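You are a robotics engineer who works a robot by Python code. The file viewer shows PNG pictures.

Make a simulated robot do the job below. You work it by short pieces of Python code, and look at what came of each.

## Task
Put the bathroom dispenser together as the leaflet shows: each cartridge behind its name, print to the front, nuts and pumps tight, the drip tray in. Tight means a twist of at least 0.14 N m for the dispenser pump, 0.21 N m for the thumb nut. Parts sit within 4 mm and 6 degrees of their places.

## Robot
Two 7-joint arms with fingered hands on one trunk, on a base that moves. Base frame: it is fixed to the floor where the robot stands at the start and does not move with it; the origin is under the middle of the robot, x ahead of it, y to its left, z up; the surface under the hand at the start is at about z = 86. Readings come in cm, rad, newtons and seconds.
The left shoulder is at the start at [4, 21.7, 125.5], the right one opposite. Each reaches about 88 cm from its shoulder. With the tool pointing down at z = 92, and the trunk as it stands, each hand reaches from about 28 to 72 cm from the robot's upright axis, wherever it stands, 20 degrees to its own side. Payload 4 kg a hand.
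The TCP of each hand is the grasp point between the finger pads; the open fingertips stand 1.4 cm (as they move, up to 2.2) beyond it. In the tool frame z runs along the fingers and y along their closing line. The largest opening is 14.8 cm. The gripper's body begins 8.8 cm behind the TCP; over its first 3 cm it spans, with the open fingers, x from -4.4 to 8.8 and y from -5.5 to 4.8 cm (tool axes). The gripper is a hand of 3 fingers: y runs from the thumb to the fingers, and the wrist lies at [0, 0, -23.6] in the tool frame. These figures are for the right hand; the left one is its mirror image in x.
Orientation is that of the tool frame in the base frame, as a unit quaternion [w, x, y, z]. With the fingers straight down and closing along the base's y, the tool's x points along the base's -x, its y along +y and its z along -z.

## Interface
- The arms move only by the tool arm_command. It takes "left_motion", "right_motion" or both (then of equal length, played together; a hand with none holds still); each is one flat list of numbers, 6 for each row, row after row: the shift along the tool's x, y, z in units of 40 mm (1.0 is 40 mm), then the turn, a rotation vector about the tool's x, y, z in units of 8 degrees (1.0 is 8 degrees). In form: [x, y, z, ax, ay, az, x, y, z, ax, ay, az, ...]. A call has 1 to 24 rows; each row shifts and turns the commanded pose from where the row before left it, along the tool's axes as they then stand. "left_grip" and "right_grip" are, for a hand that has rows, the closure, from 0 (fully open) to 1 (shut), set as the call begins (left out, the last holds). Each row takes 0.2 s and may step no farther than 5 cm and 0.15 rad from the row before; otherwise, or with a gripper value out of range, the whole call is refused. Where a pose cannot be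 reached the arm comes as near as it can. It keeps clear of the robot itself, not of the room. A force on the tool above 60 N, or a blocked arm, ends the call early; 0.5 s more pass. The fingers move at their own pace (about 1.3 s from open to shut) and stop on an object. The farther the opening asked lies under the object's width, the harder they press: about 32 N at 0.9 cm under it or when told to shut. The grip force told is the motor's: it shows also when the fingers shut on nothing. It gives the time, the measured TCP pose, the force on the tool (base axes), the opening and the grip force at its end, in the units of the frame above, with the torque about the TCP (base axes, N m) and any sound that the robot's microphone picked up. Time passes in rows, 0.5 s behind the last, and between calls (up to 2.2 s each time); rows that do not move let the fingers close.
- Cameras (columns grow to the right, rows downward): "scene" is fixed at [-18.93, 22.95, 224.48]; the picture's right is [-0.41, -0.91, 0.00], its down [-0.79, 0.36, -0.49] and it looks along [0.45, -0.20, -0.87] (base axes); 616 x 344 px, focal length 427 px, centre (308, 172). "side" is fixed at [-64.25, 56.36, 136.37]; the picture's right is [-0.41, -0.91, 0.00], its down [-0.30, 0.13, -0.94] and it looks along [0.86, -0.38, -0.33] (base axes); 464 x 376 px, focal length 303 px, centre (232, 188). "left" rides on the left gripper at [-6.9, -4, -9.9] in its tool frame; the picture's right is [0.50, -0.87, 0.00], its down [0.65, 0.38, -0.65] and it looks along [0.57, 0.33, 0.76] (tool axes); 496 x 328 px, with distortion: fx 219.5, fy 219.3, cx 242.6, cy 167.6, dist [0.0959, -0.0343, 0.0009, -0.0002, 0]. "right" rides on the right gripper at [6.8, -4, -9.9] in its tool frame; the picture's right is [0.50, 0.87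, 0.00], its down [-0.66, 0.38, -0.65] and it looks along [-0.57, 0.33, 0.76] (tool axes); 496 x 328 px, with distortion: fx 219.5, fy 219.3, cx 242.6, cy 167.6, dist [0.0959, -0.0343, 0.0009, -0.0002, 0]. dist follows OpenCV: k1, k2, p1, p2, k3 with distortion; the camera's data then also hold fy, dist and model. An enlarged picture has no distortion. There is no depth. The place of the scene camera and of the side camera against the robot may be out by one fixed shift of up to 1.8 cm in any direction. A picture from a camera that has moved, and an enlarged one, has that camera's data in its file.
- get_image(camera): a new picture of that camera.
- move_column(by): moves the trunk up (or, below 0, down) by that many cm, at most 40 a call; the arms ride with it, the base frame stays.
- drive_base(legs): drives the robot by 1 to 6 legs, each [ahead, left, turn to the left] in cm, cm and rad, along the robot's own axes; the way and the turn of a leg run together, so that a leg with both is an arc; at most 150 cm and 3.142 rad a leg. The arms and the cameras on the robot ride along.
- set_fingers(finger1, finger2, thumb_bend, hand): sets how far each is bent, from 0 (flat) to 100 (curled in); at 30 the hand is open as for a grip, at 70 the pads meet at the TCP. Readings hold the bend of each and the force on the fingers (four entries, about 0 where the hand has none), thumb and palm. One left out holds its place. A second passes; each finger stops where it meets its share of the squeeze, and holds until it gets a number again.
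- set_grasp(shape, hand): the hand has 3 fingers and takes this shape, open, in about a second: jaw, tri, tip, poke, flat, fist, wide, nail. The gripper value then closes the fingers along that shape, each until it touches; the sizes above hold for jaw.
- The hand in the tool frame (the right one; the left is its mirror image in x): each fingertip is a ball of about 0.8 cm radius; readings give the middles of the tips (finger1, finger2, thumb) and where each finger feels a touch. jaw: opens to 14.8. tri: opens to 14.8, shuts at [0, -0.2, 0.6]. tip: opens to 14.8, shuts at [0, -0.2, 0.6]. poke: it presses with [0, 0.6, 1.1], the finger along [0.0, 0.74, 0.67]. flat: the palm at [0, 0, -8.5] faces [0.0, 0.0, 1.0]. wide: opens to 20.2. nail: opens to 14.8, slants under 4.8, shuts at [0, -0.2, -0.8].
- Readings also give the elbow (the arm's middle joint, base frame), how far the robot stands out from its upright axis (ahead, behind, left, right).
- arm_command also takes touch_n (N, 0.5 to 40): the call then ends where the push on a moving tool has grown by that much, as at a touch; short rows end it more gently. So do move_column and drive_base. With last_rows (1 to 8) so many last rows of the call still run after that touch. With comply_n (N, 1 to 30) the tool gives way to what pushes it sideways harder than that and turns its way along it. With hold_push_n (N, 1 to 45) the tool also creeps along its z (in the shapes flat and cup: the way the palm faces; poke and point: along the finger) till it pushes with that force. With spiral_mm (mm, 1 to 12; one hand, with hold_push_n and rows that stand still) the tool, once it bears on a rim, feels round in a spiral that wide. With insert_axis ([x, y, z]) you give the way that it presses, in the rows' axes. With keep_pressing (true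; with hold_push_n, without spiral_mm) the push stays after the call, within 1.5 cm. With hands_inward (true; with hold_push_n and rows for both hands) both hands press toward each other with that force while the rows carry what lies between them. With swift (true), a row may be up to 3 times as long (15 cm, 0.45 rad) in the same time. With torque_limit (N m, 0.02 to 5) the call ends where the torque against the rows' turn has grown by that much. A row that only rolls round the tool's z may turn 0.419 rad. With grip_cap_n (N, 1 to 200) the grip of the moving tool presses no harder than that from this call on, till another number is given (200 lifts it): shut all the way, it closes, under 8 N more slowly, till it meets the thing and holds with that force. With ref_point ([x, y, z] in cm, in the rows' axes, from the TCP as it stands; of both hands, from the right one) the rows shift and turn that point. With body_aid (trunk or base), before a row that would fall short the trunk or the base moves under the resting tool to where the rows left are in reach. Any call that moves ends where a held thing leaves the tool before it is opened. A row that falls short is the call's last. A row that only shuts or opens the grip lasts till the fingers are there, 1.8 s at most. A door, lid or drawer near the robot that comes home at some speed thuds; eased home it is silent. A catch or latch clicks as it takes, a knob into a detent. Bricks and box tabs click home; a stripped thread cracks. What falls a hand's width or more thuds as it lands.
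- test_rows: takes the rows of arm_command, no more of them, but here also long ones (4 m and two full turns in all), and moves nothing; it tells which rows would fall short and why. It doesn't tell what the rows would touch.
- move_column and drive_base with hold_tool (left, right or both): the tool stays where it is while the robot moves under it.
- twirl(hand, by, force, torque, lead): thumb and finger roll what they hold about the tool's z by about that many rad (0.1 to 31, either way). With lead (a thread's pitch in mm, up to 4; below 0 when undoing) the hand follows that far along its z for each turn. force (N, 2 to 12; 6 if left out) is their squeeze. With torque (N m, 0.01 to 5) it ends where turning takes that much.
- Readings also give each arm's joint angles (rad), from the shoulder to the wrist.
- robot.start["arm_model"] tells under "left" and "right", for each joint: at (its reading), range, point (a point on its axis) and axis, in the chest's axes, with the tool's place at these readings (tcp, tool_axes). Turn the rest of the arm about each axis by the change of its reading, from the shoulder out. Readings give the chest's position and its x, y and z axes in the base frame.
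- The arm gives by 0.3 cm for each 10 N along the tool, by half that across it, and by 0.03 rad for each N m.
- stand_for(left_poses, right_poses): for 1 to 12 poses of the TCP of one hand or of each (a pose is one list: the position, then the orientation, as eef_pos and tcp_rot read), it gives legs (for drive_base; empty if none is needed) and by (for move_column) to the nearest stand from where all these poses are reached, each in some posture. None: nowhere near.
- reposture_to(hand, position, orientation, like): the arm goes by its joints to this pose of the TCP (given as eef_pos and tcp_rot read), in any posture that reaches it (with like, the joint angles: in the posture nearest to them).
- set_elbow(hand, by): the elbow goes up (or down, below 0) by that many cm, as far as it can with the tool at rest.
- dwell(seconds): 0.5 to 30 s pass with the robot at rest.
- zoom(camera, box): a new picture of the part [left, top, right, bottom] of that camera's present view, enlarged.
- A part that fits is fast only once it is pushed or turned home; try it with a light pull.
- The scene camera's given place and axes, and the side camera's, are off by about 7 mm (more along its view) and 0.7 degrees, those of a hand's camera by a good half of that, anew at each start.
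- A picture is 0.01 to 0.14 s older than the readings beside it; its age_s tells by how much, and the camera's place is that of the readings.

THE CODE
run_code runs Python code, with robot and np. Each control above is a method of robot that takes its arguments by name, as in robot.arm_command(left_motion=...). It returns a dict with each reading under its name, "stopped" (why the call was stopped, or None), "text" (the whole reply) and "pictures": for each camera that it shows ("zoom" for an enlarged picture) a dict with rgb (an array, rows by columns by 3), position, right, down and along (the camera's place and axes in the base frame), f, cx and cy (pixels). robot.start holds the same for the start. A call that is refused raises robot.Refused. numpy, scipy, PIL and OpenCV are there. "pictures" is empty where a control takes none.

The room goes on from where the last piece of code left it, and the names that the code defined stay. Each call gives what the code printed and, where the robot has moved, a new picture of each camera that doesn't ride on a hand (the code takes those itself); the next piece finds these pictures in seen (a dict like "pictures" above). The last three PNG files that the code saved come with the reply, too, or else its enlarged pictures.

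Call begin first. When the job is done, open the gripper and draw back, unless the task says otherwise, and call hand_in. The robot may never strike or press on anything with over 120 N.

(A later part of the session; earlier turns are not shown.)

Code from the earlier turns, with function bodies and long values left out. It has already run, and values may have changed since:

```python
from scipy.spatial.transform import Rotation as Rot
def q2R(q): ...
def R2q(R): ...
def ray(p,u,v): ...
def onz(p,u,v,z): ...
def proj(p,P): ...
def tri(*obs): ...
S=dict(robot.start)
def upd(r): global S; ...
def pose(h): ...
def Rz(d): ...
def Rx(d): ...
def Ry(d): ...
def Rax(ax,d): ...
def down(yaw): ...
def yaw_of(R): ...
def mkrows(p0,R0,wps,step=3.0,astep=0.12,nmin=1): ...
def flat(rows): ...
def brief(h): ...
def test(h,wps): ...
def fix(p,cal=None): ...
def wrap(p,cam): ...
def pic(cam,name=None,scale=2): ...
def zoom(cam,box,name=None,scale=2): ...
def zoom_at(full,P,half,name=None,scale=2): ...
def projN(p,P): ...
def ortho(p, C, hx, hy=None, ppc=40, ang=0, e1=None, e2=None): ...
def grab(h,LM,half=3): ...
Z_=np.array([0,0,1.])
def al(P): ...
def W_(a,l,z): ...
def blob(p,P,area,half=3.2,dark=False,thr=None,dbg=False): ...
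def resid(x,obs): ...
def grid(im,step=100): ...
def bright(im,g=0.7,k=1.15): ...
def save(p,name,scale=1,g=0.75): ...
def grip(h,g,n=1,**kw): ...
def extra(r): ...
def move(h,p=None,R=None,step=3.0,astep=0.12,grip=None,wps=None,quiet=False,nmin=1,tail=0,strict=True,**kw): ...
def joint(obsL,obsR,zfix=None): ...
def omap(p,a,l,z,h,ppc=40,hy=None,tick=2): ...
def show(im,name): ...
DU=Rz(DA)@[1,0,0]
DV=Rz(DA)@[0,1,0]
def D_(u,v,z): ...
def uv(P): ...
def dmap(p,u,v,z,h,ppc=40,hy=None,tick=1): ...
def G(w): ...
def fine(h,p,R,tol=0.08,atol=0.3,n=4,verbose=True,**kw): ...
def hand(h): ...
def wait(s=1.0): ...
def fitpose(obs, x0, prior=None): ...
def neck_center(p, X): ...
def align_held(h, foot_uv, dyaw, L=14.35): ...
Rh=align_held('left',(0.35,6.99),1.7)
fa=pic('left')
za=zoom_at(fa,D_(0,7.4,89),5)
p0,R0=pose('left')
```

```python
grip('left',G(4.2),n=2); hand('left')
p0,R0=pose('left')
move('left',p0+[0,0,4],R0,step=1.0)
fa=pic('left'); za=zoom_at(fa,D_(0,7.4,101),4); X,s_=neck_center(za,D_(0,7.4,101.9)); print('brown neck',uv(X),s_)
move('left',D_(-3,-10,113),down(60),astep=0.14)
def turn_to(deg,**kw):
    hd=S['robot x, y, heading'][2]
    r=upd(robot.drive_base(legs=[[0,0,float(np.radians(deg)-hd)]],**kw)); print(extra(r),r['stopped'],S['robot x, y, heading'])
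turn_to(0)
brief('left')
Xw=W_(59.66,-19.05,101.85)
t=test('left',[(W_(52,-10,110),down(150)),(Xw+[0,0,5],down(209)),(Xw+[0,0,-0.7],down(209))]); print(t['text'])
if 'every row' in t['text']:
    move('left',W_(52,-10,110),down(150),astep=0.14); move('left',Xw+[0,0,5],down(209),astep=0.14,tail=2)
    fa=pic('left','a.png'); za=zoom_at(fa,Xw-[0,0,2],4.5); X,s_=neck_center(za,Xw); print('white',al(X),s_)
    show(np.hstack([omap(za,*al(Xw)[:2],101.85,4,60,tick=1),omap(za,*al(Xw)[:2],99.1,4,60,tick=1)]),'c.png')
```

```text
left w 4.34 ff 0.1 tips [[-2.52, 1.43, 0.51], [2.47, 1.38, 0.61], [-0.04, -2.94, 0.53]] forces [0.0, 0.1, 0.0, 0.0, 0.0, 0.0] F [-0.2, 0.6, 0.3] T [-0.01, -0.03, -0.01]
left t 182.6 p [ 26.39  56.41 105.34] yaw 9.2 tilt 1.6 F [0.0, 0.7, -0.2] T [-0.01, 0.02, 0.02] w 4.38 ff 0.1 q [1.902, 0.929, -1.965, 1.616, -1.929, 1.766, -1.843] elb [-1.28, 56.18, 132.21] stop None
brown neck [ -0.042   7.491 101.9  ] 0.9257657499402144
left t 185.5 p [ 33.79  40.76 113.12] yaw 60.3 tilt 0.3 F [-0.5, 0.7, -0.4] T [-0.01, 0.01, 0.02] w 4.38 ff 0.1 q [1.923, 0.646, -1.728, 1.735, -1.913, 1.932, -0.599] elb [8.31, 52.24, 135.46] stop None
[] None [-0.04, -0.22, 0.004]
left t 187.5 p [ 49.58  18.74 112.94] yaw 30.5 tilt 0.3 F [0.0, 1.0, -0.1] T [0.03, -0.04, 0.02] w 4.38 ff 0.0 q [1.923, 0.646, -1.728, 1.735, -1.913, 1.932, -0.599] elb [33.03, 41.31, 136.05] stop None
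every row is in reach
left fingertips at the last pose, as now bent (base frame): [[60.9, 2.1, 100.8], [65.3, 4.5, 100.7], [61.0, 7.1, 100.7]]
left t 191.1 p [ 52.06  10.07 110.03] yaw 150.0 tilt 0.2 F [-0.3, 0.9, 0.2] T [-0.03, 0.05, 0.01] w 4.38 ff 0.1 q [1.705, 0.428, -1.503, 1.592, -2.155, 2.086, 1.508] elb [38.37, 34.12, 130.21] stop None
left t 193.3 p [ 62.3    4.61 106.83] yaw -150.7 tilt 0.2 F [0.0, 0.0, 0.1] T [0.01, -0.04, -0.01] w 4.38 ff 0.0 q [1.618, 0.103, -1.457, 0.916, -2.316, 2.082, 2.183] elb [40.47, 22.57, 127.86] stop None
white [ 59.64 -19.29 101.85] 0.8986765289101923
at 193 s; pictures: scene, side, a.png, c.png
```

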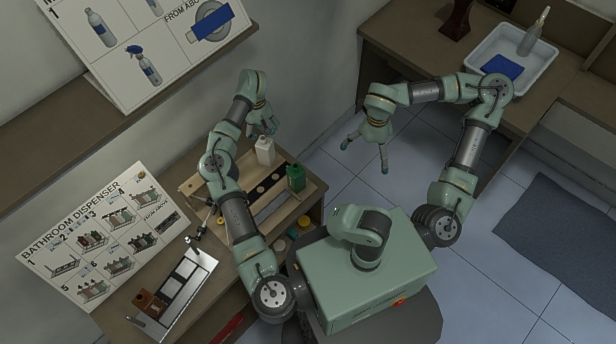

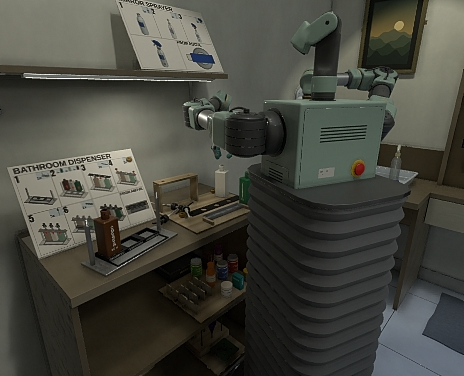

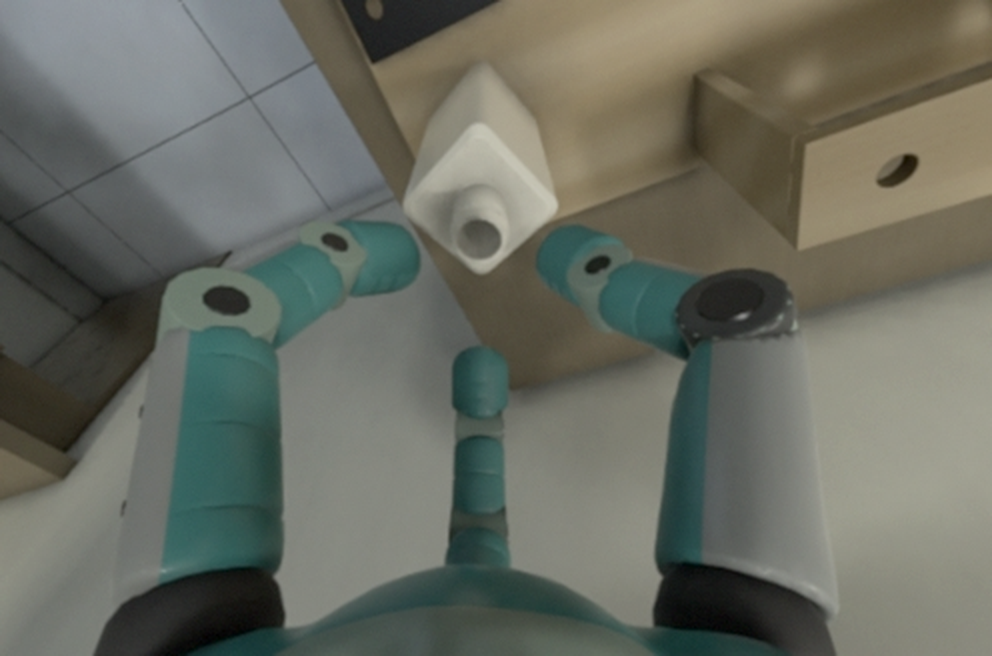

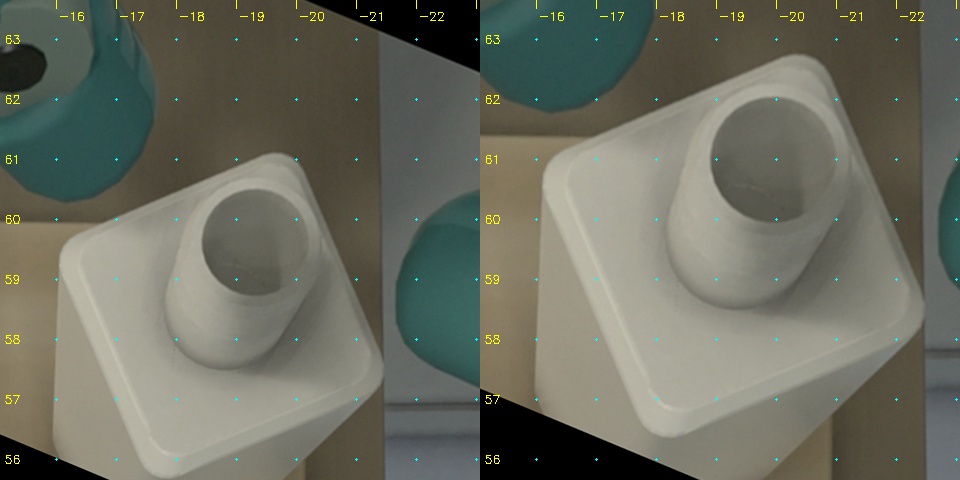

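```python
def pick_neck(X,yaw):
    R=down(yaw)
    move('left',X+[0,0,2.3],R,step=1.0,tail=1,quiet=True)
    fa=pic('left'); za=zoom_at(fa,X-[0,0,1],4); X1,s_=neck_center(za,X); print('neck',al(X1),s_)
    if np.linalg.norm(X1-X)>0.5 or s_<0.7: save(fa,'a.png',2); return False
    X=(X+X1)/2
    fine('left',X+[0,0,2.3],R,tol=0.1,atol=0.5)
    fa=pic('left'); za=zoom_at(fa,X-[0,0,1],4); X1,s_=neck_center(za,X); print('neck',al(X1),s_)
    if np.linalg.norm(X1-X)>0.5 or s_<0.7: save(fa,'a.png',2); return False
    r=move('left',X+[0,0,-0.6],R,step=0.5,touch_n=3,tail=1)
    fa=pic('left','a.png'); za=zoom_at(fa,X-[0,0,1],4); X2,s_=neck_center(za,X); print('neck',al(X2),s_)
    if r['stopped'] or np.linalg.norm(X2-X)>0.45: return False
    fine('left',X+[0,0,-0.6],R,tol=0.1,atol=0.5)
    r=grip('left',1.0,n=2,grip_cap_n=16); print(extra(r)); hand('left'); brief('left')
    pic('left','a.png'); return True
ok=pick_neck(W_(59.65,-19.2,101.85),209); print(ok)
zoom('side',[180,140,240,210],'c.png')
```

```text
neck [ 59.75 -19.2  101.85] 0.830717368264363
fine 1 err [0.085 0.008 0.02 ] ang 0.22 F [0.8, -0.4, -1.0]
neck [ 59.74 -19.16 101.85] 0.8152269613717241
left t 197.5 p [ 62.4    4.57 101.32] yaw -150.8 tilt 0.2 F [0.0, 0.0, 1.0] T [-0.03, 0.01, 0.0] w 4.38 ff 0.0 q [1.52, 0.101, -1.452, 0.916, -2.342, 1.995, 2.227] elb [40.5, 22.47, 124.06] stop None
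neck [ 59.72 -19.16 101.85] 0.9166779630944243
fine 2 err [-0.015  0.068 -0.01 ] ang 0.46 F [0.1, -0.2, 0.2]
[]
left w 1.93 ff 11.5 tips [[-1.51, 0.93, 0.56], [1.26, 0.68, 0.5], [0.0, -1.68, 0.51]] forces [10.2, 9.2, 0.0, 0.0, 10.1, 0.1] F [-0.7, 0.5, 0.3] T [0.0, -0.02, -0.02]
left t 200.2 p [ 62.52   4.63 101.22] yaw -151.4 tilt 0.2 F [-0.7, 0.5, 0.3] T [0.0, -0.02, -0.02] w 1.93 ff 11.5 q [1.518, 0.106, -1.45, 0.925, -2.342, 1.988, 2.224] elb [40.59, 22.55, 124.18] stop None
True
at 200 s; pictures: scene, side, a.png, c.png
```

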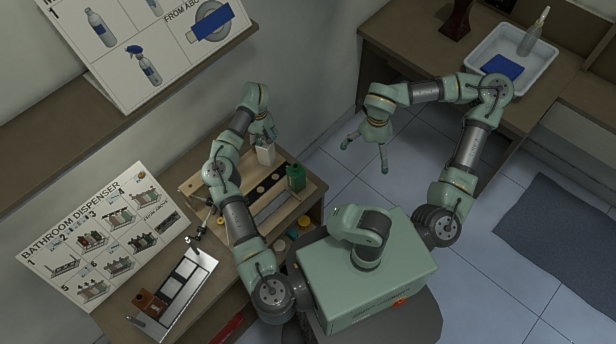

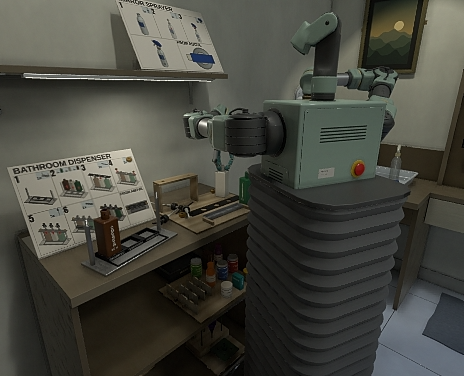

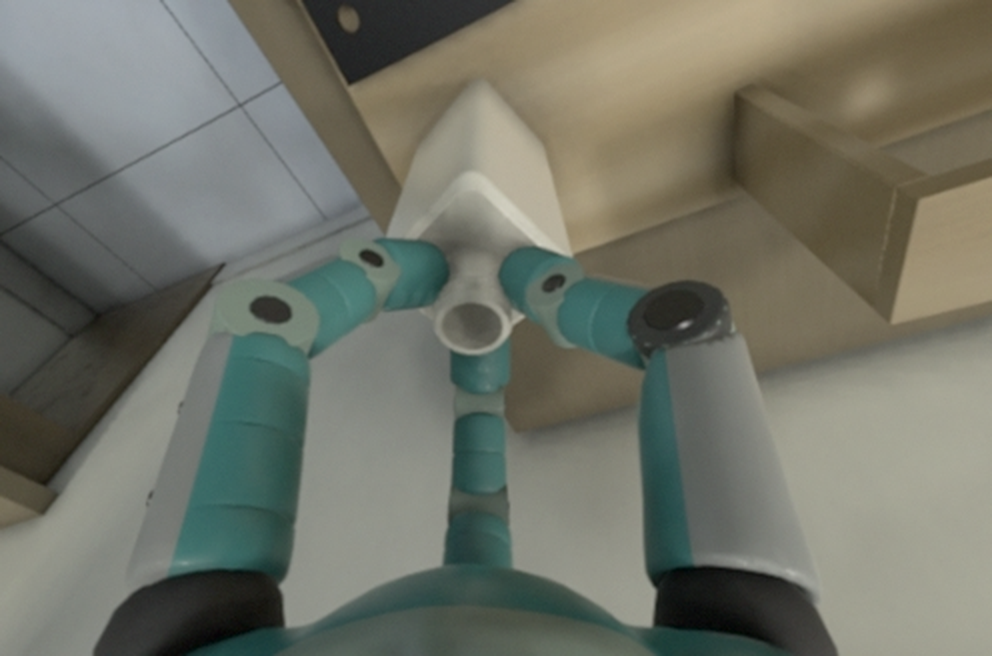

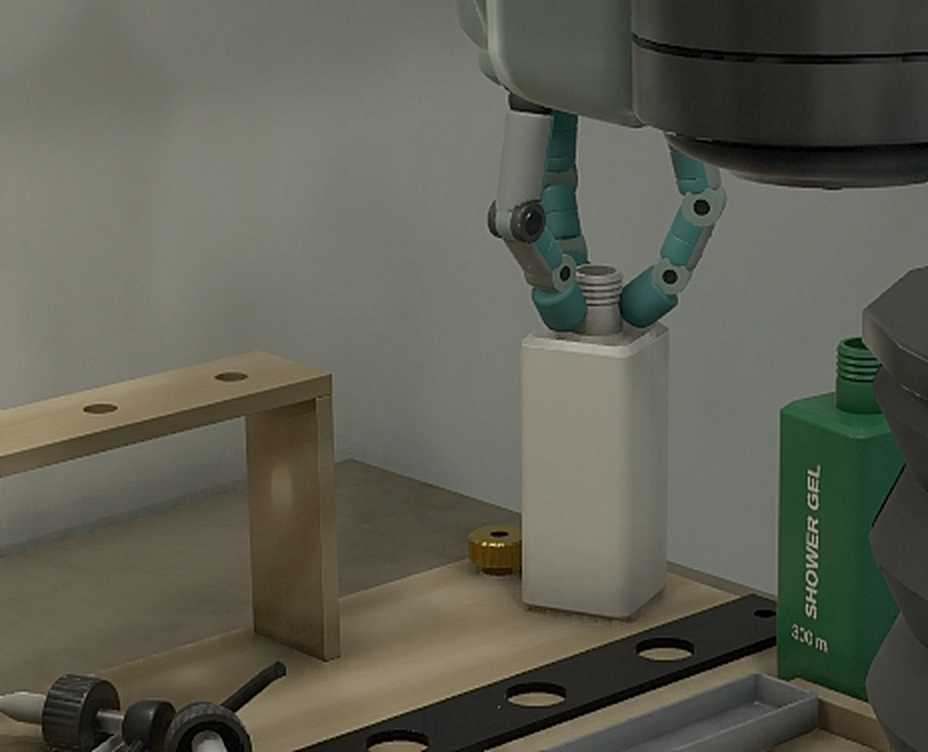

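```python
p0,R0=pose('left')
move('left',p0+[0,0,4],down(209),step=1.0)
move('left',wps=[(W_(52,-12,107),down(190)),(W_(48,-8,119),down(120)),(W_(48,-8,119),down(20))],step=2.5,astep=0.13)
turn_to(30); brief('left')
move('left',D_(0,0,119),down(19),step=2.5)
move('left',D_(0,0,104),down(19),step=2,tail=3)
hand('left')
def foot_view(v,L=14.35):
    global za
    fa=pic('left'); za=zoom_at(fa,D_(0,v,89),5)
    p0,R0=pose('left'); print('tcp',uv(p0))
    show(np.hstack([dmap(za,0,v,p0[2]-L+0.15,4,70),dmap(za,0,v,88.0,4,70)]),'a.png')
foot_view(0)
zs=zoom('side',[70,190,170,280],'c.png')
```

```text
left t 201.6 p [ 62.52   4.64 105.32] yaw -150.8 tilt 0.4 F [0.3, -0.5, 0.5] T [0.01, -0.01, 0.02] w 1.88 ff 11.5 q [1.585, 0.103, -1.442, 0.911, -2.334, 2.061, 2.185] elb [40.46, 22.4, 126.42] stop None
left t 208.6 p [ 47.4   10.54 118.89] yaw 19.9 tilt 0.3 F [-0.6, 0.3, -1.1] T [0.01, 0.01, 0.02] w 1.83 ff 11.7 q [2.012, 0.468, -1.658, 1.693, -1.838, 2.007, -0.674] elb [34.56, 35.65, 140.18] stop None
[] None [0.18, 0.39, 0.518]
left t 210.6 p [ 36.08  32.45 119.01] yaw 49.4 tilt 0.3 F [-0.1, -0.5, 0.3] T [0.01, 0.0, 0.03] w 1.82 ff 11.2 q [2.012, 0.468, -1.658, 1.693, -1.84, 2.007, -0.672] elb [12.65, 47.85, 139.55] stop None
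left t 213.5 p [ 30.71  50.41 119.01] yaw 19.1 tilt 0.1 F [0.1, -0.7, -1.3] T [0.0, 0.0, -0.02] w 1.91 ff 11.2 q [2.124, 0.768, -1.899, 1.548, -1.859, 2.019, -1.696] elb [2.5, 53.29, 139.6] stop None
left t 216.0 p [ 30.61  50.49 103.87] yaw 19.0 tilt 0.0 F [-0.1, -0.6, -0.9] T [-0.01, -0.04, -0.02] w 1.86 ff 10.9 q [1.817, 0.834, -1.876, 1.691, -1.948, 1.716, -1.459] elb [2.91, 55.33, 131.18] stop None
left w 1.86 ff 10.9 tips [[-1.71, 1.04, 0.53], [1.33, 0.84, 0.44], [-0.01, -1.48, 0.58]] forces [11.9, 8.5, 0.0, 0.0, 8.9, 0.1] F [-0.1, -0.6, -0.9] T [-0.01, -0.04, -0.02]
tcp [  0.012   0.075 103.87 ]
at 216 s; pictures: scene, side, a.png, c.png
```

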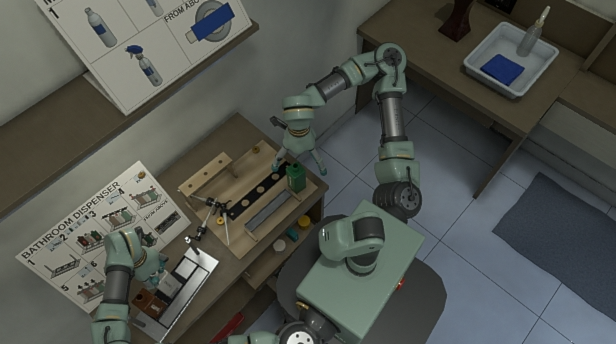

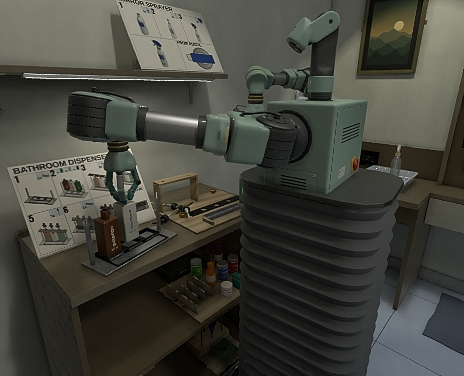

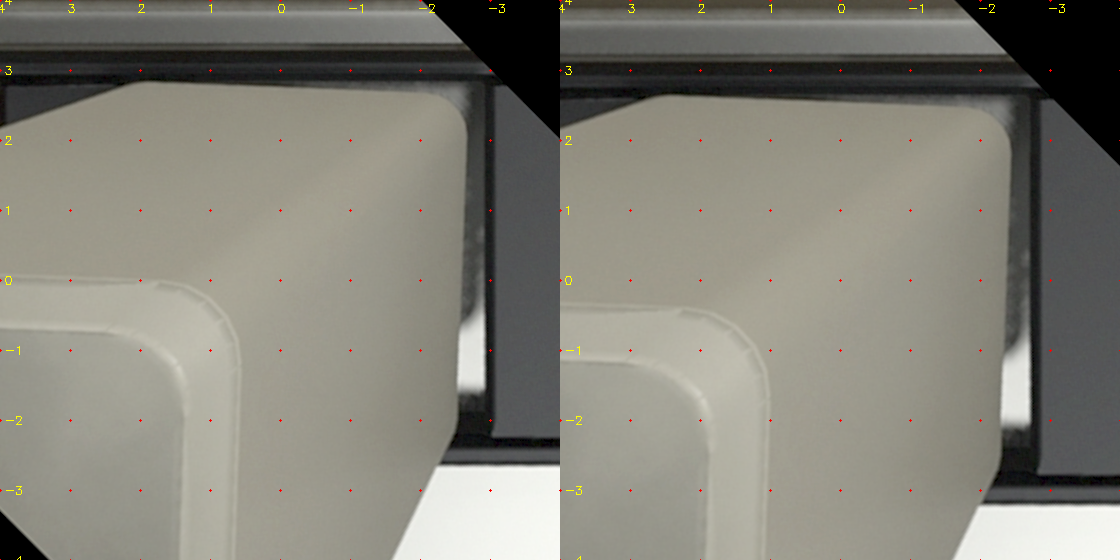

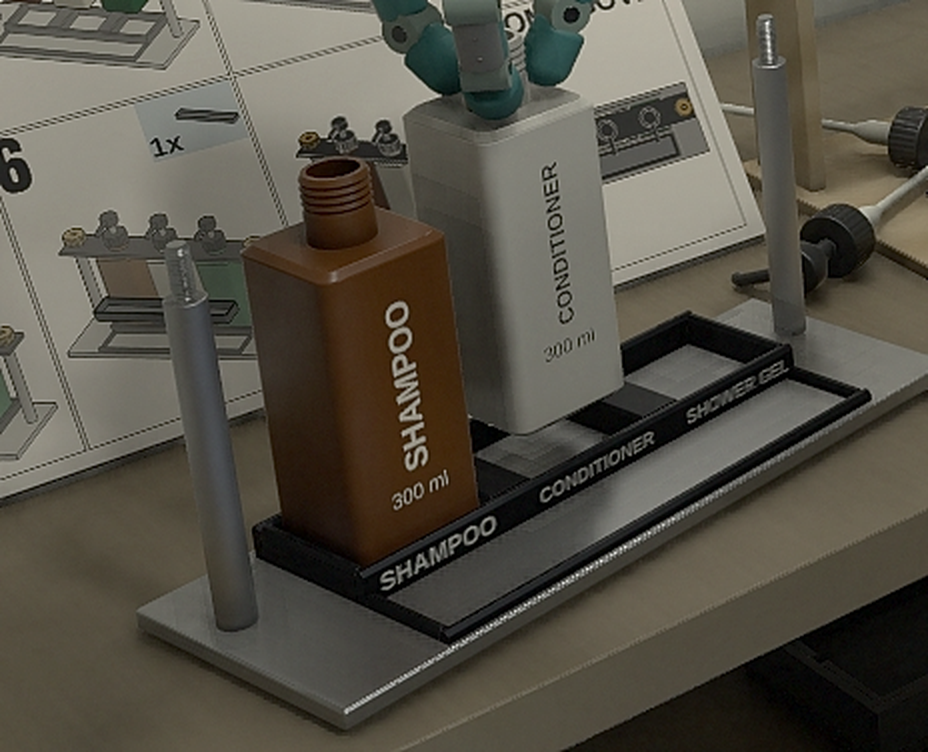

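```python
def circ(tips):
    T=np.array(tips,float); A=2*(T[1:,:2]-T[0,:2]); b=(T[1:,:2]**2).sum(1)-(T[0,:2]**2).sum()
    c=np.linalg.solve(A,b); return np.array([c[0],c[1],T[:,2].mean()]),np.linalg.norm(T[0,:2]-c)
def place_pose(h,foot_uv,dyaw,tgt_uv,zt,L=14.35):
    p0,R0=pose(h); foot=D_(foot_uv[0],foot_uv[1],p0[2]-L)
    c_,r_=circ(S[h+'_fingertips']); top=p0+R0@c_
    axis=(top-foot)/np.linalg.norm(top-foot)
    c=np.cross(axis,Z_); Q=Rz(dyaw)@Rot.from_rotvec(c/np.linalg.norm(c)*np.arcsin(np.linalg.norm(c))).as_matrix()
    R=Q@R0; p=D_(tgt_uv[0],tgt_uv[1],zt-L)+Q@(p0-foot); print('tilt',np.degrees(np.arcsin(np.linalg.norm(c))),c_,r_)
    return p,R
ph,Rh=place_pose('left',(0.26,-0.09),2.2,(-0.04,-0.03),103.0)
fine('left',ph,Rh); foot_view(0)
```

```text
tilt 1.2266403238114203 [-0.239  0.199  0.517] 1.6946109126597293
fine 3 err [0.079 0.117 0.07 ] ang 0.32 F [0.5, 0.1, -0.1]
tcp [ -0.187  -0.128 103.07 ]
at 219 s; pictures: scene, side, a.png
```

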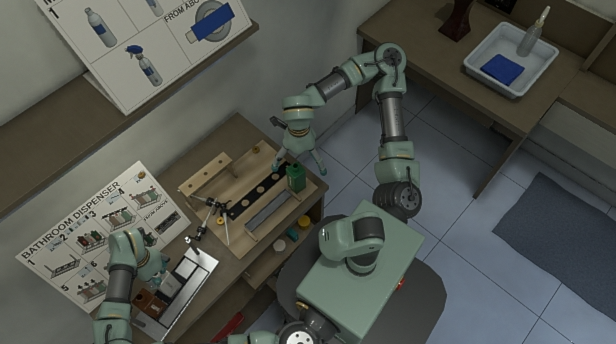

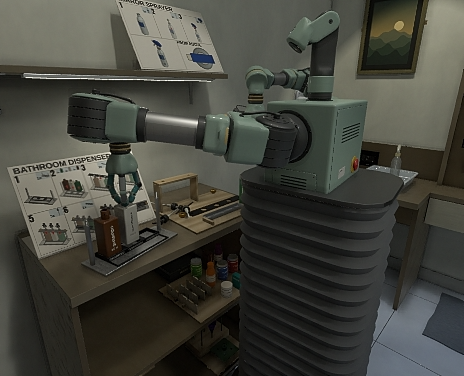

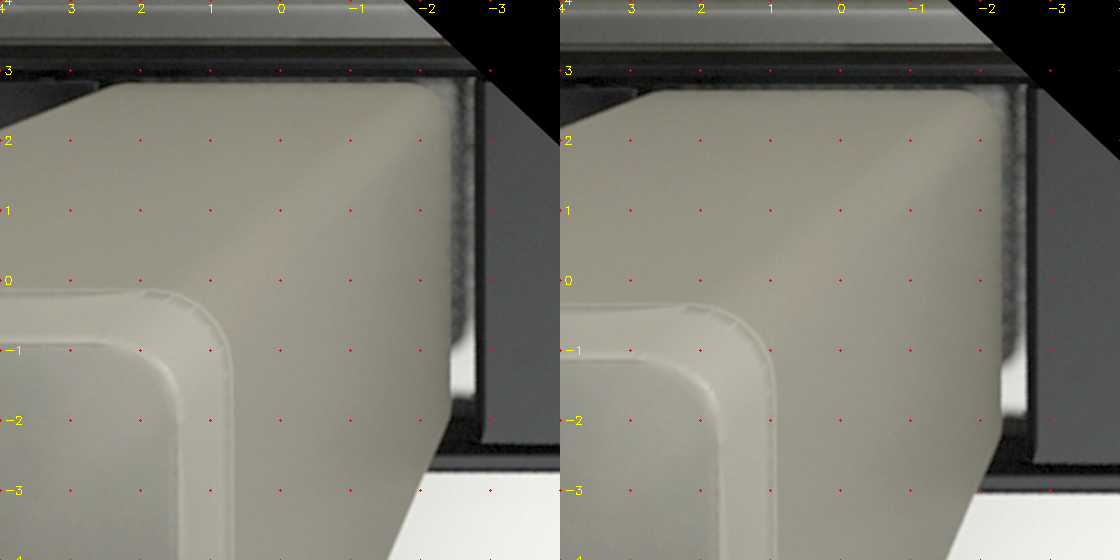

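```python
p0,R0=pose('left')
move('left',p0-0.22*DU-0.04*DV+[0,0,-0.2],R0,tail=1)
foot_view(0)
p0,R0=pose('left')
r=move('left',p0+[0,0,-2.2],R0,step=0.25,touch_n=4,tail=1)
print(uv(pose('left')[0])); wait(); hand('left')
zs=zoom('side',[70,190,170,280],'c.png')
```

```text
left t 219.4 p [ 30.33  49.95 102.96] yaw 21.0 tilt 1.0 F [0.1, -0.1, -1.2] T [0.01, 0.0, 0.0] w 1.8 ff 10.8 q [1.801, 0.829, -1.88, 1.714, -1.972, 1.71, -1.391] elb [3.02, 55.22, 130.78] stop None
tcp [ -0.524  -0.214 102.96 ]
   ! ["stopped in row 10 (left hand): the force on the tool changed by as much as was asked; the commanded pose now lies on the row's line, as far along as the tool got"]
left t 221.8 p [ 30.38  50.13 101.29] yaw 21.1 tilt 1.2 F [0.6, 0.1, 0.1] T [-0.03, -0.01, -0.01] w 1.89 ff 14.3 q [1.77, 0.831, -1.883, 1.723, -1.991, 1.677, -1.365] elb [3.41, 55.29, 129.81] stop stopped in row 10 (left hand): the force on the tool changed by as much as was asked; the commanded pose now lies on the row's line, as far along as the tool got
[ -0.381  -0.093 101.29 ]
left w 1.92 ff 10.6 tips [[-1.64, 0.84, 0.45], [1.28, 0.75, 0.46], [-0.03, -1.52, 0.52]] forces [12.1, 8.8, 0.0, 0.0, 8.2, 0.1] F [-0.5, -0.2, 0.7] T [-0.02, -0.01, 0.01]
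at 223 s; pictures: scene, side, a.png, c.png
```

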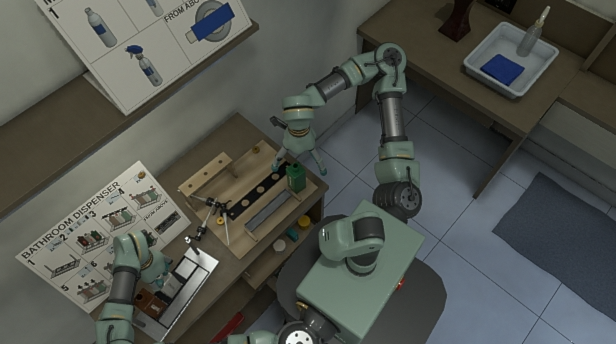

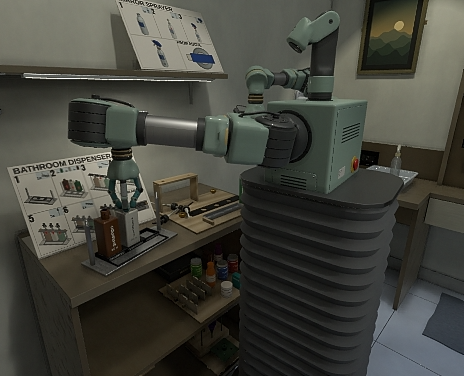

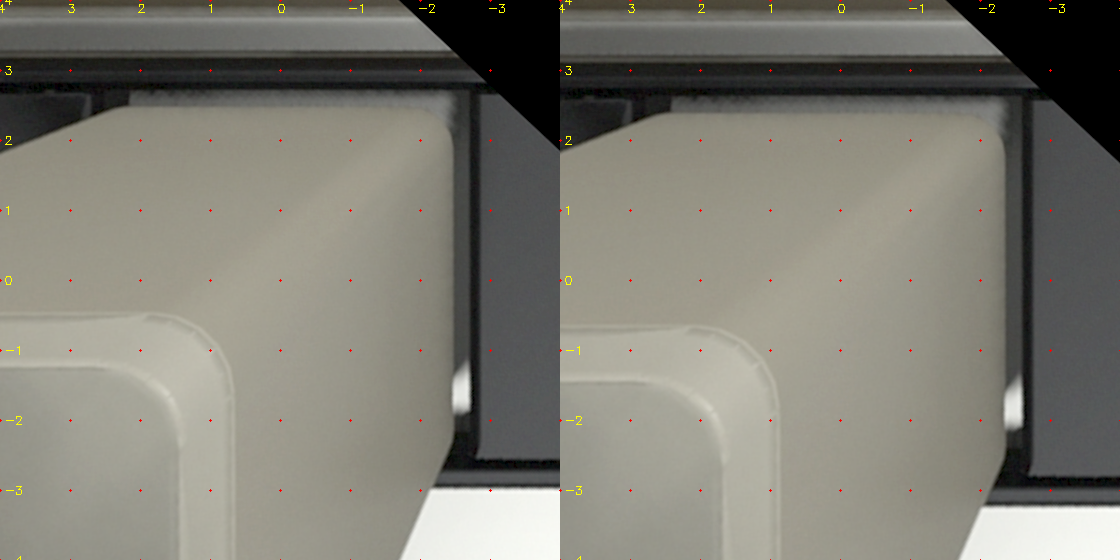

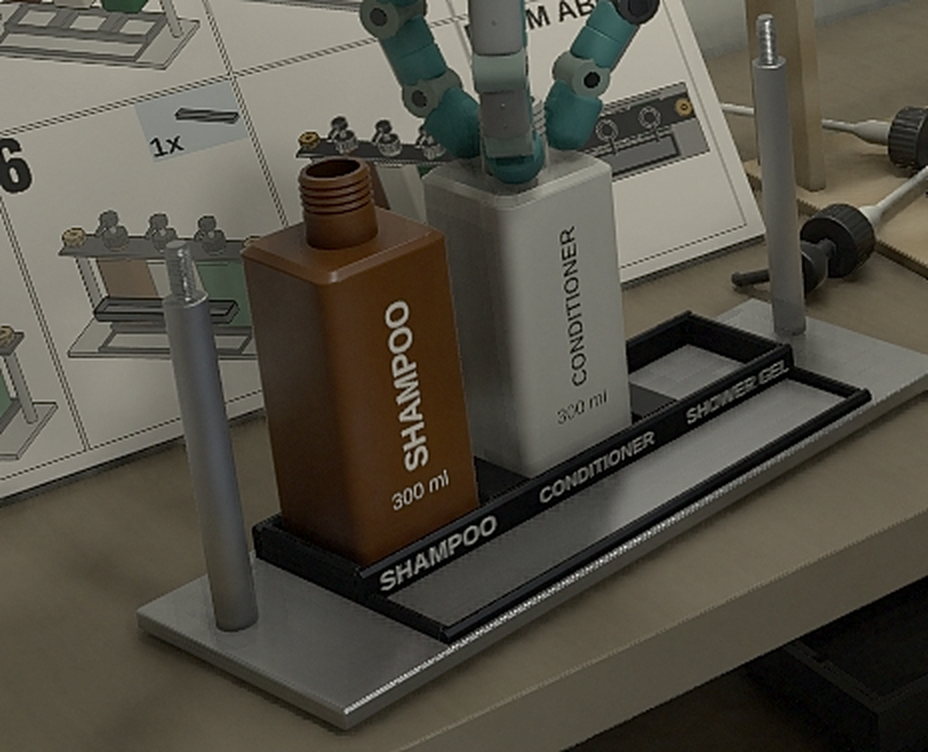

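```python
grip('left',G(4.2),n=2); hand('left')
p0,R0=pose('left')
move('left',p0+[0,0,4],R0,step=1.0)
fa=pic('left'); za=zoom_at(fa,D_(0,0,101),4); X,s_=neck_center(za,D_(0,0,101.9)); print('white neck',uv(X),s_)
move('left',D_(-3,-10,113),down(0),astep=0.14)
turn_to(0)
Xg=W_(43.72,-18.85,101.85)
t=test('left',[(W_(45,-15,110),down(-60)),(Xg+[0,0,5],down(-89)),(Xg+[0,0,-0.7],down(-89))]); print(t['text'])
if 'every row' in t['text']:
    move('left',W_(45,-15,110),down(-60),astep=0.14); move('left',Xg+[0,0,5],down(-89),astep=0.14,tail=2)
    fa=pic('left','a.png'); za=zoom_at(fa,Xg-[0,0,2],4.5); X,s_=neck_center(za,Xg); print('green',al(X),s_)
    show(np.hstack([omap(za,*al(Xg)[:2],101.85,4,60,tick=1),omap(za,*al(Xg)[:2],99.1,4,60,tick=1)]),'c.png')
```

```text
left w 4.29 ff 0.1 tips [[-2.54, 1.41, 0.57], [2.5, 1.51, 0.6], [-0.01, -2.89, 0.58]] forces [0.0, 0.0, 0.1, 0.1, 0.1, 0.1] F [0.8, 0.0, -0.1] T [-0.02, 0.0, 0.04]
left t 225.5 p [ 30.33  50.02 105.1 ] yaw 21.1 tilt 1.2 F [-0.3, 0.4, 0.1] T [0.0, 0.0, 0.02] w 4.29 ff 0.2 q [1.848, 0.829, -1.878, 1.719, -1.962, 1.752, -1.408] elb [3.13, 55.31, 132.19] stop None
white neck [  0.112   0.139 101.9  ] 0.970702330085378
left t 227.3 p [ 33.79  40.37 113.17] yaw 0.0 tilt 0.5 F [-0.3, -1.3, 0.2] T [0.02, 0.01, 0.0] w 4.29 ff 0.1 q [1.979, 0.641, -1.806, 1.754, -1.845, 1.852, -1.606] elb [8.01, 52.02, 137.47] stop None
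[] None [0.15, -0.03, 0.005]
every row is in reach
left fingertips at the last pose, as now bent (base frame): [[49.2, -3.6, 100.7], [49.3, 1.4, 100.7], [44.9, -1.2, 100.7]]
left t 231.1 p [ 47.59   3.02 110.24] yaw -59.7 tilt 0.1 F [-0.9, 0.4, -0.6] T [-0.02, 0.04, 0.0] w 4.29 ff 0.1 q [1.895, 0.283, -1.754, 1.682, -1.813, 1.751, -1.808] elb [37.79, 29.38, 136.43] stop None
left t 233.3 p [ 47.65  -1.23 106.66] yaw -89.2 tilt 0.2 F [-0.3, -0.3, -0.3] T [-0.01, -0.03, 0.01] w 4.29 ff 0.1 q [1.845, 0.18, -1.792, 1.628, -1.813, 1.656, -2.239] elb [39.11, 25.58, 134.87] stop None
green [ 43.76 -18.89 101.85] 0.9130553824372915
at 233 s; pictures: scene, side, a.png, c.png
```

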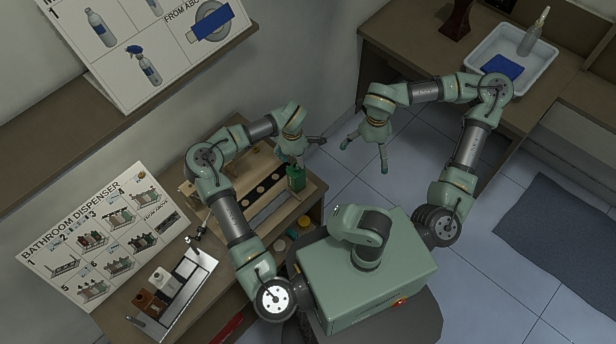

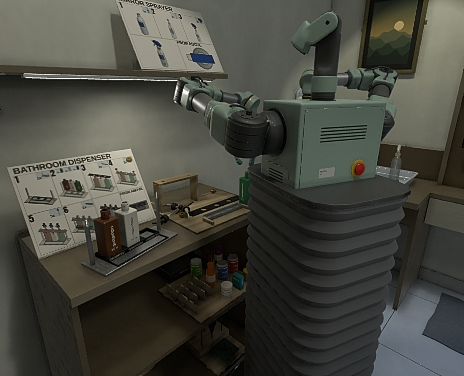

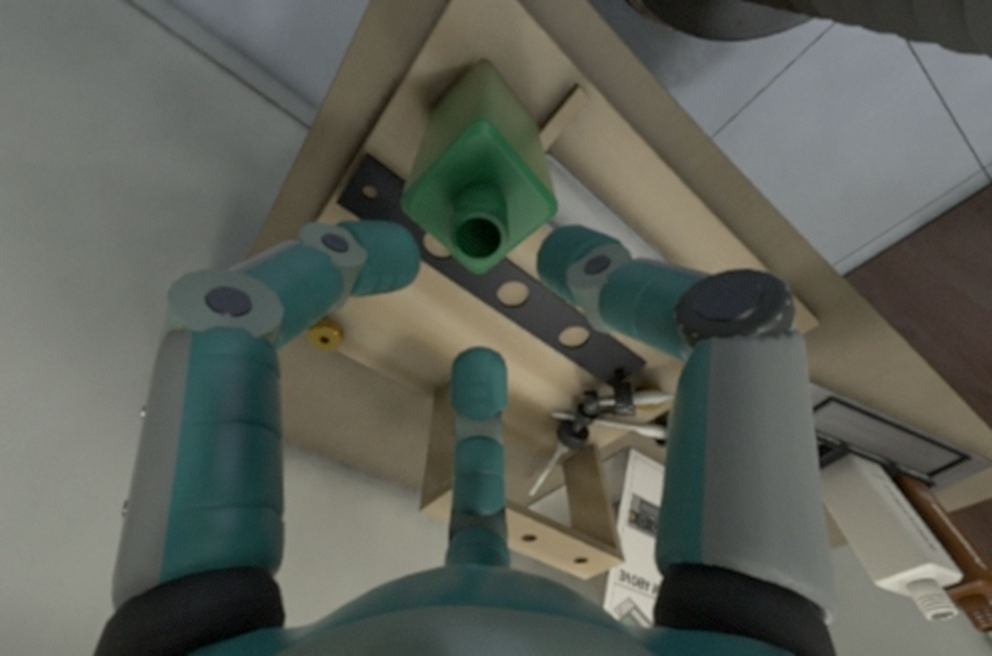

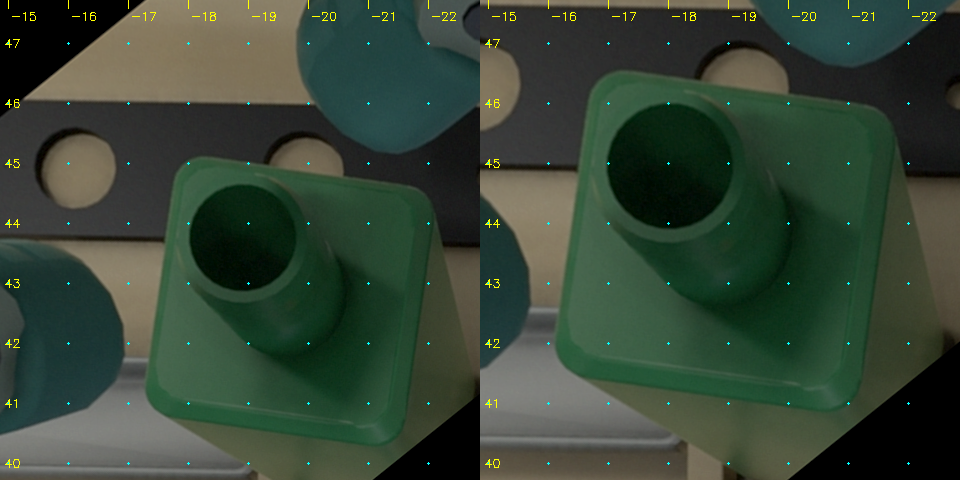

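```python
ok=pick_neck(W_(43.75,-18.87,101.85),-89); print(ok)
if ok:
    p0,R0=pose('left')
    move('left',p0+[0,0,5],down(-89),step=1.0)
    move('left',wps=[(W_(47,-12,113),down(-60)),(W_(48,-8,119),down(0))],step=2.5,astep=0.13)
    turn_to(30); brief('left')
    move('left',D_(0,-7.4,119),down(21.1),step=2.5)
    move('left',D_(0,-7.4,104),down(21.1),step=2,tail=3)
    hand('left'); foot_view(-7.4)
    zs=zoom('side',[70,190,170,280],'c.png')
```

```text
neck [ 43.69 -18.97 101.85] 0.9070533905979602
fine 3 err [-0.064 -0.075 -0.12 ] ang 0.22 F [-0.3, 0.1, 0.4]
neck [ 43.7  -19.08 101.85] 0.9086071873022185
left t 238.6 p [ 47.63  -1.13 101.36] yaw -88.9 tilt 0.3 F [0.6, -0.6, -0.6] T [-0.02, 0.02, 0.03] w 4.29 ff 0.0 q [1.754, 0.169, -1.838, 1.635, -1.874, 1.58, -2.173] elb [40.04, 25.11, 131.16] stop None
neck [ 43.56 -18.98 101.85] 0.9392129694884558
fine 3 err [-0.044 -0.005 -0.03 ] ang 0.13 F [-0.5, -0.5, 0.3]
[]
left w 2.13 ff 16.0 tips [[-1.54, 0.85, 0.46], [1.43, 0.67, 0.51], [0.02, -1.55, 0.5]] forces [14.7, 12.5, 0.0, 0.0, 13.2, 0.0] F [0.0, 0.4, 0.3] T [-0.03, 0.01, 0.03]
left t 242.5 p [ 47.62  -1.17 101.24] yaw -88.9 tilt 0.1 F [0.0, 0.4, 0.3] T [-0.03, 0.01, 0.03] w 2.13 ff 16.0 q [1.754, 0.168, -1.84, 1.634, -1.873, 1.581, -2.175] elb [39.72, 25.29, 131.49] stop None
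True
left t 244.1 p [ 47.48  -1.03 106.18] yaw -88.9 tilt 0.1 F [0.3, -1.1, -0.6] T [-0.03, -0.02, 0.02] w 2.13 ff 15.5 q [1.845, 0.175, -1.806, 1.623, -1.806, 1.648, -2.232] elb [39.04, 25.32, 134.57] stop None
left t 247.5 p [ 47.57  10.53 118.94] yaw -0.1 tilt 0.5 F [-0.8, 0.8, -0.2] T [-0.05, -0.01, 0.01] w 2.11 ff 15.4 q [2.054, 0.463, -1.716, 1.681, -1.768, 1.943, -1.018] elb [34.08, 35.53, 140.48] stop None
[] None [-0.12, -0.07, 0.542]
left t 249.2 p [ 35.49  33.43 119.04] yaw 30.3 tilt 0.5 F [-0.4, 0.6, -0.3] T [0.0, 0.0, 0.02] w 2.11 ff 16.6 q [2.054, 0.463, -1.716, 1.682, -1.768, 1.943, -1.018] elb [11.33, 47.92, 140.66] stop None
left t 251.2 p [ 34.85  44.38 118.95] yaw 21.2 tilt 0.3 F [-0.9, 0.2, -0.6] T [0.01, 0.0, 0.0] w 2.07 ff 16.3 q [2.087, 0.593, -1.855, 1.518, -1.794, 1.965, -1.51] elb [7.5, 50.47, 140.53] stop None
left t 254.0 p [ 34.77  44.03 104.01] yaw 21.2 tilt 0.2 F [0.4, 0.5, -1.3] T [0.04, 0.0, 0.04] w 2.03 ff 16.3 q [1.808, 0.644, -1.859, 1.674, -1.916, 1.689, -1.262] elb [8.22, 52.88, 131.83] stop None
left w 2.03 ff 16.3 tips [[-1.47, 0.87, 0.51], [1.4, 0.82, 0.48], [0.02, -1.55, 0.5]] forces [16.0, 12.8, 0.1, 0.0, 12.1, 0.0] F [0.4, 0.5, -1.3] T [0.04, 0.0, 0.04]
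tcp [ -0.187  -7.606 104.01 ]
at 254 s; pictures: scene, side, a.png, c.png
```

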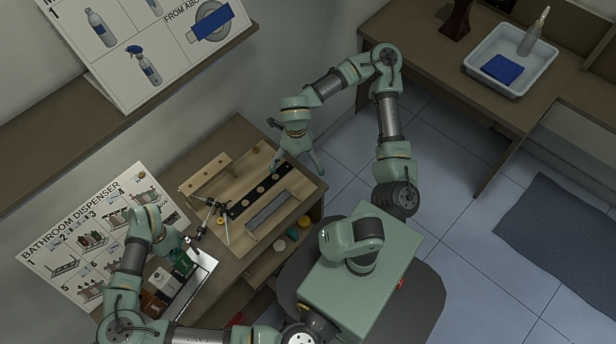

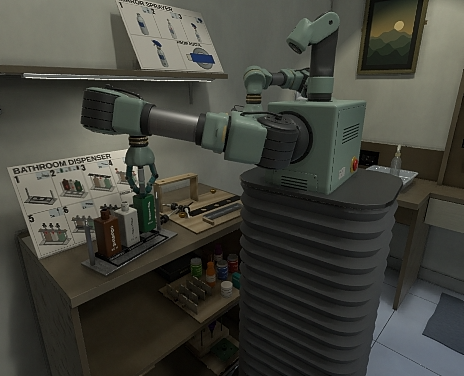

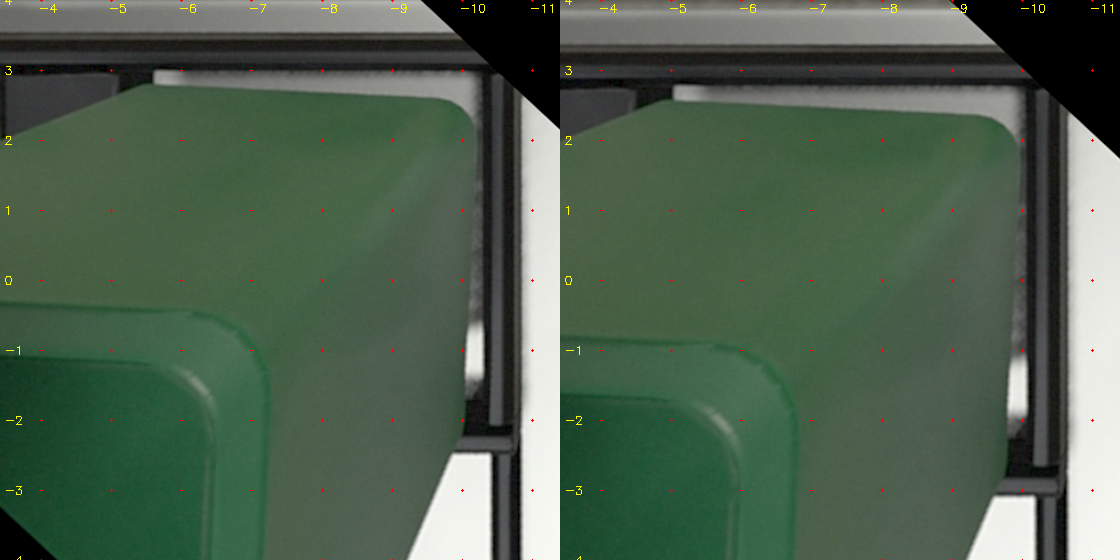

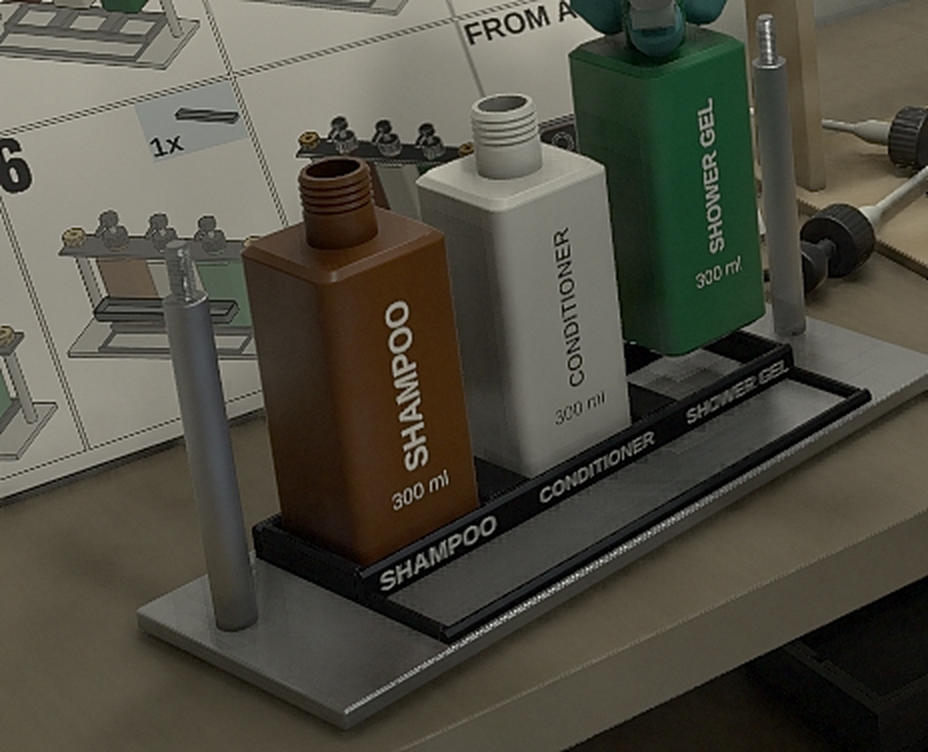

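```python
ph,Rh=place_pose('left',(0.2,-7.63),2.7,(0.03,-7.38),102.9)
fine('left',ph,Rh); foot_view(-7.4)
```

```text
tilt 1.3757923227365843 [-0.048  0.077  0.497] 1.6280293296180848
fine 3 err [-0.029  0.038  0.045] ang 0.29 F [0.0, 0.3, -0.4]
tcp [ -0.024  -7.402 102.95 ]
at 257 s; pictures: scene, side, a.png
```

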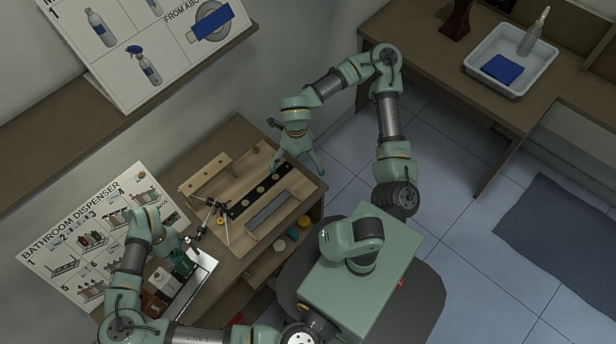

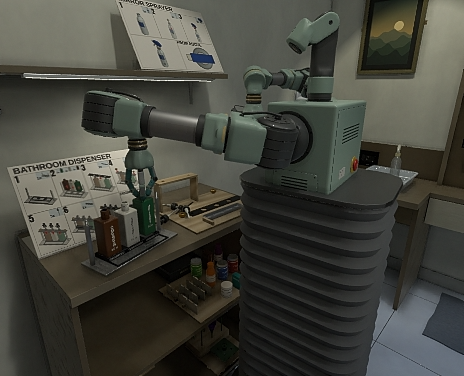

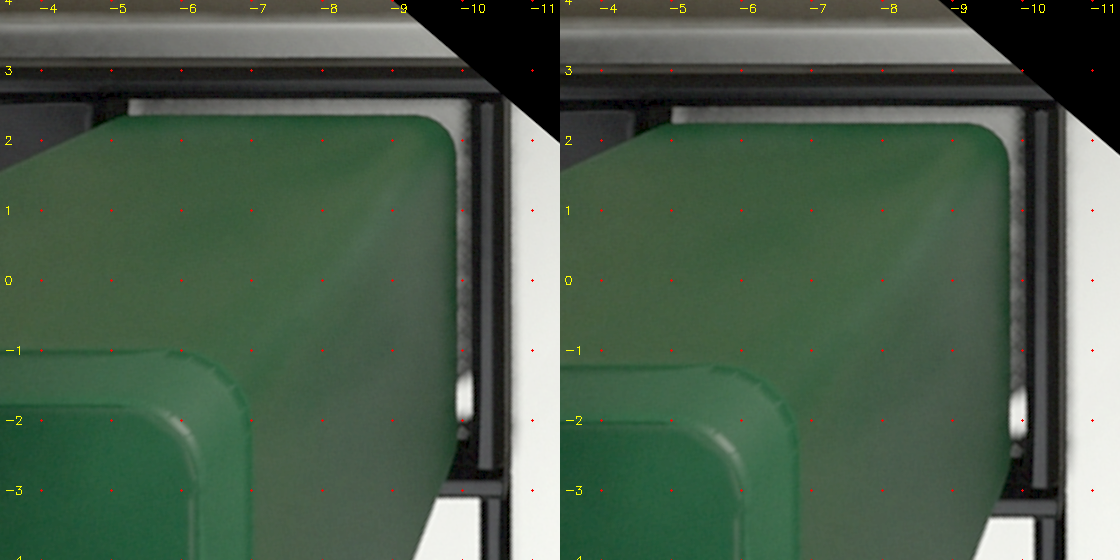

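```python
p0,R0=pose('left')
r=move('left',p0+[0,0,-2.2],R0,step=0.25,touch_n=4,tail=1)
print(uv(pose('left')[0]))
if pose('left')[0][2]<101.5:
    grip('left',G(4.2),n=2); hand('left')
    p0,R0=pose('left')
    move('left',p0+[0,0,4],R0,step=1.0)
    move('left',D_(1,0,116),Rax(DV,-25)@down(64.3),grip=0,tail=3)
    fa=pic('left','a.png')
    for v in (7.4,0,-7.4):
        za=zoom_at(fa,D_(0,v,101),4); X,s_=neck_center(za,D_(0,v,101.9)); print('neck',uv(X),s_)
    za=zoom_at(fa,D_(0,0,101),10); show(dmap(za,0,0,101.6,15,40,hy=5),'b.png')
zs=zoom('side',[70,190,170,280],'c.png')
```

```text
! ["stopped in row 10 (left hand): the force on the tool changed by as much as was asked; the commanded pose now lies on the row's line, as far along as the tool got"]
left t 259.8 p [ 34.71  44.22 101.36] yaw 23.7 tilt 1.1 F [-1.0, 0.1, 2.0] T [-0.01, -0.01, 0.02] w 2.06 ff 15.2 q [1.754, 0.635, -1.868, 1.649, -1.929, 1.662, -1.22] elb [8.91, 53.04, 130.18] stop stopped in row 10 (left hand): the force on the tool changed by as much as was asked; the commanded pose now lies on the row's line, as far along as the tool got
[ -0.129  -7.415 101.36 ]
left w 4.21 ff 0.1 tips [[-2.45, 1.32, 0.59], [2.5, 1.37, 0.59], [-0.05, -2.97, 0.63]] forces [0.0, 0.1, 0.0, 0.0, 0.0, 0.0] F [-0.4, -0.1, -0.2] T [0.01, 0.02, 0.04]
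left t 262.6 p [ 34.82  44.1  105.3 ] yaw 23.7 tilt 1.0 F [0.5, -1.0, 0.1] T [0.05, -0.02, 0.0] w 4.18 ff 0.1 q [1.831, 0.634, -1.859, 1.646, -1.894, 1.728, -1.258] elb [8.41, 52.72, 132.76] stop None
left t 264.8 p [ 31.59  51.05 115.8 ] yaw 64.4 tilt 25.1 F [0.1, -0.1, 1.3] T [0.0, 0.01, 0.03] w 14.65 ff 0.1 q [1.993, 0.937, -1.733, 1.979, -2.194, 1.724, -0.466] elb [-3.06, 55.78, 134.33] stop None
neck [  0.043   7.411 101.9  ] 0.7971735908431954
neck [  0.093  -0.041 101.9  ] 0.9550470314923244
neck [  0.116  -7.527 101.9  ] 0.9515161032074803
at 265 s; pictures: scene, side, a.png, b.png, c.png
```

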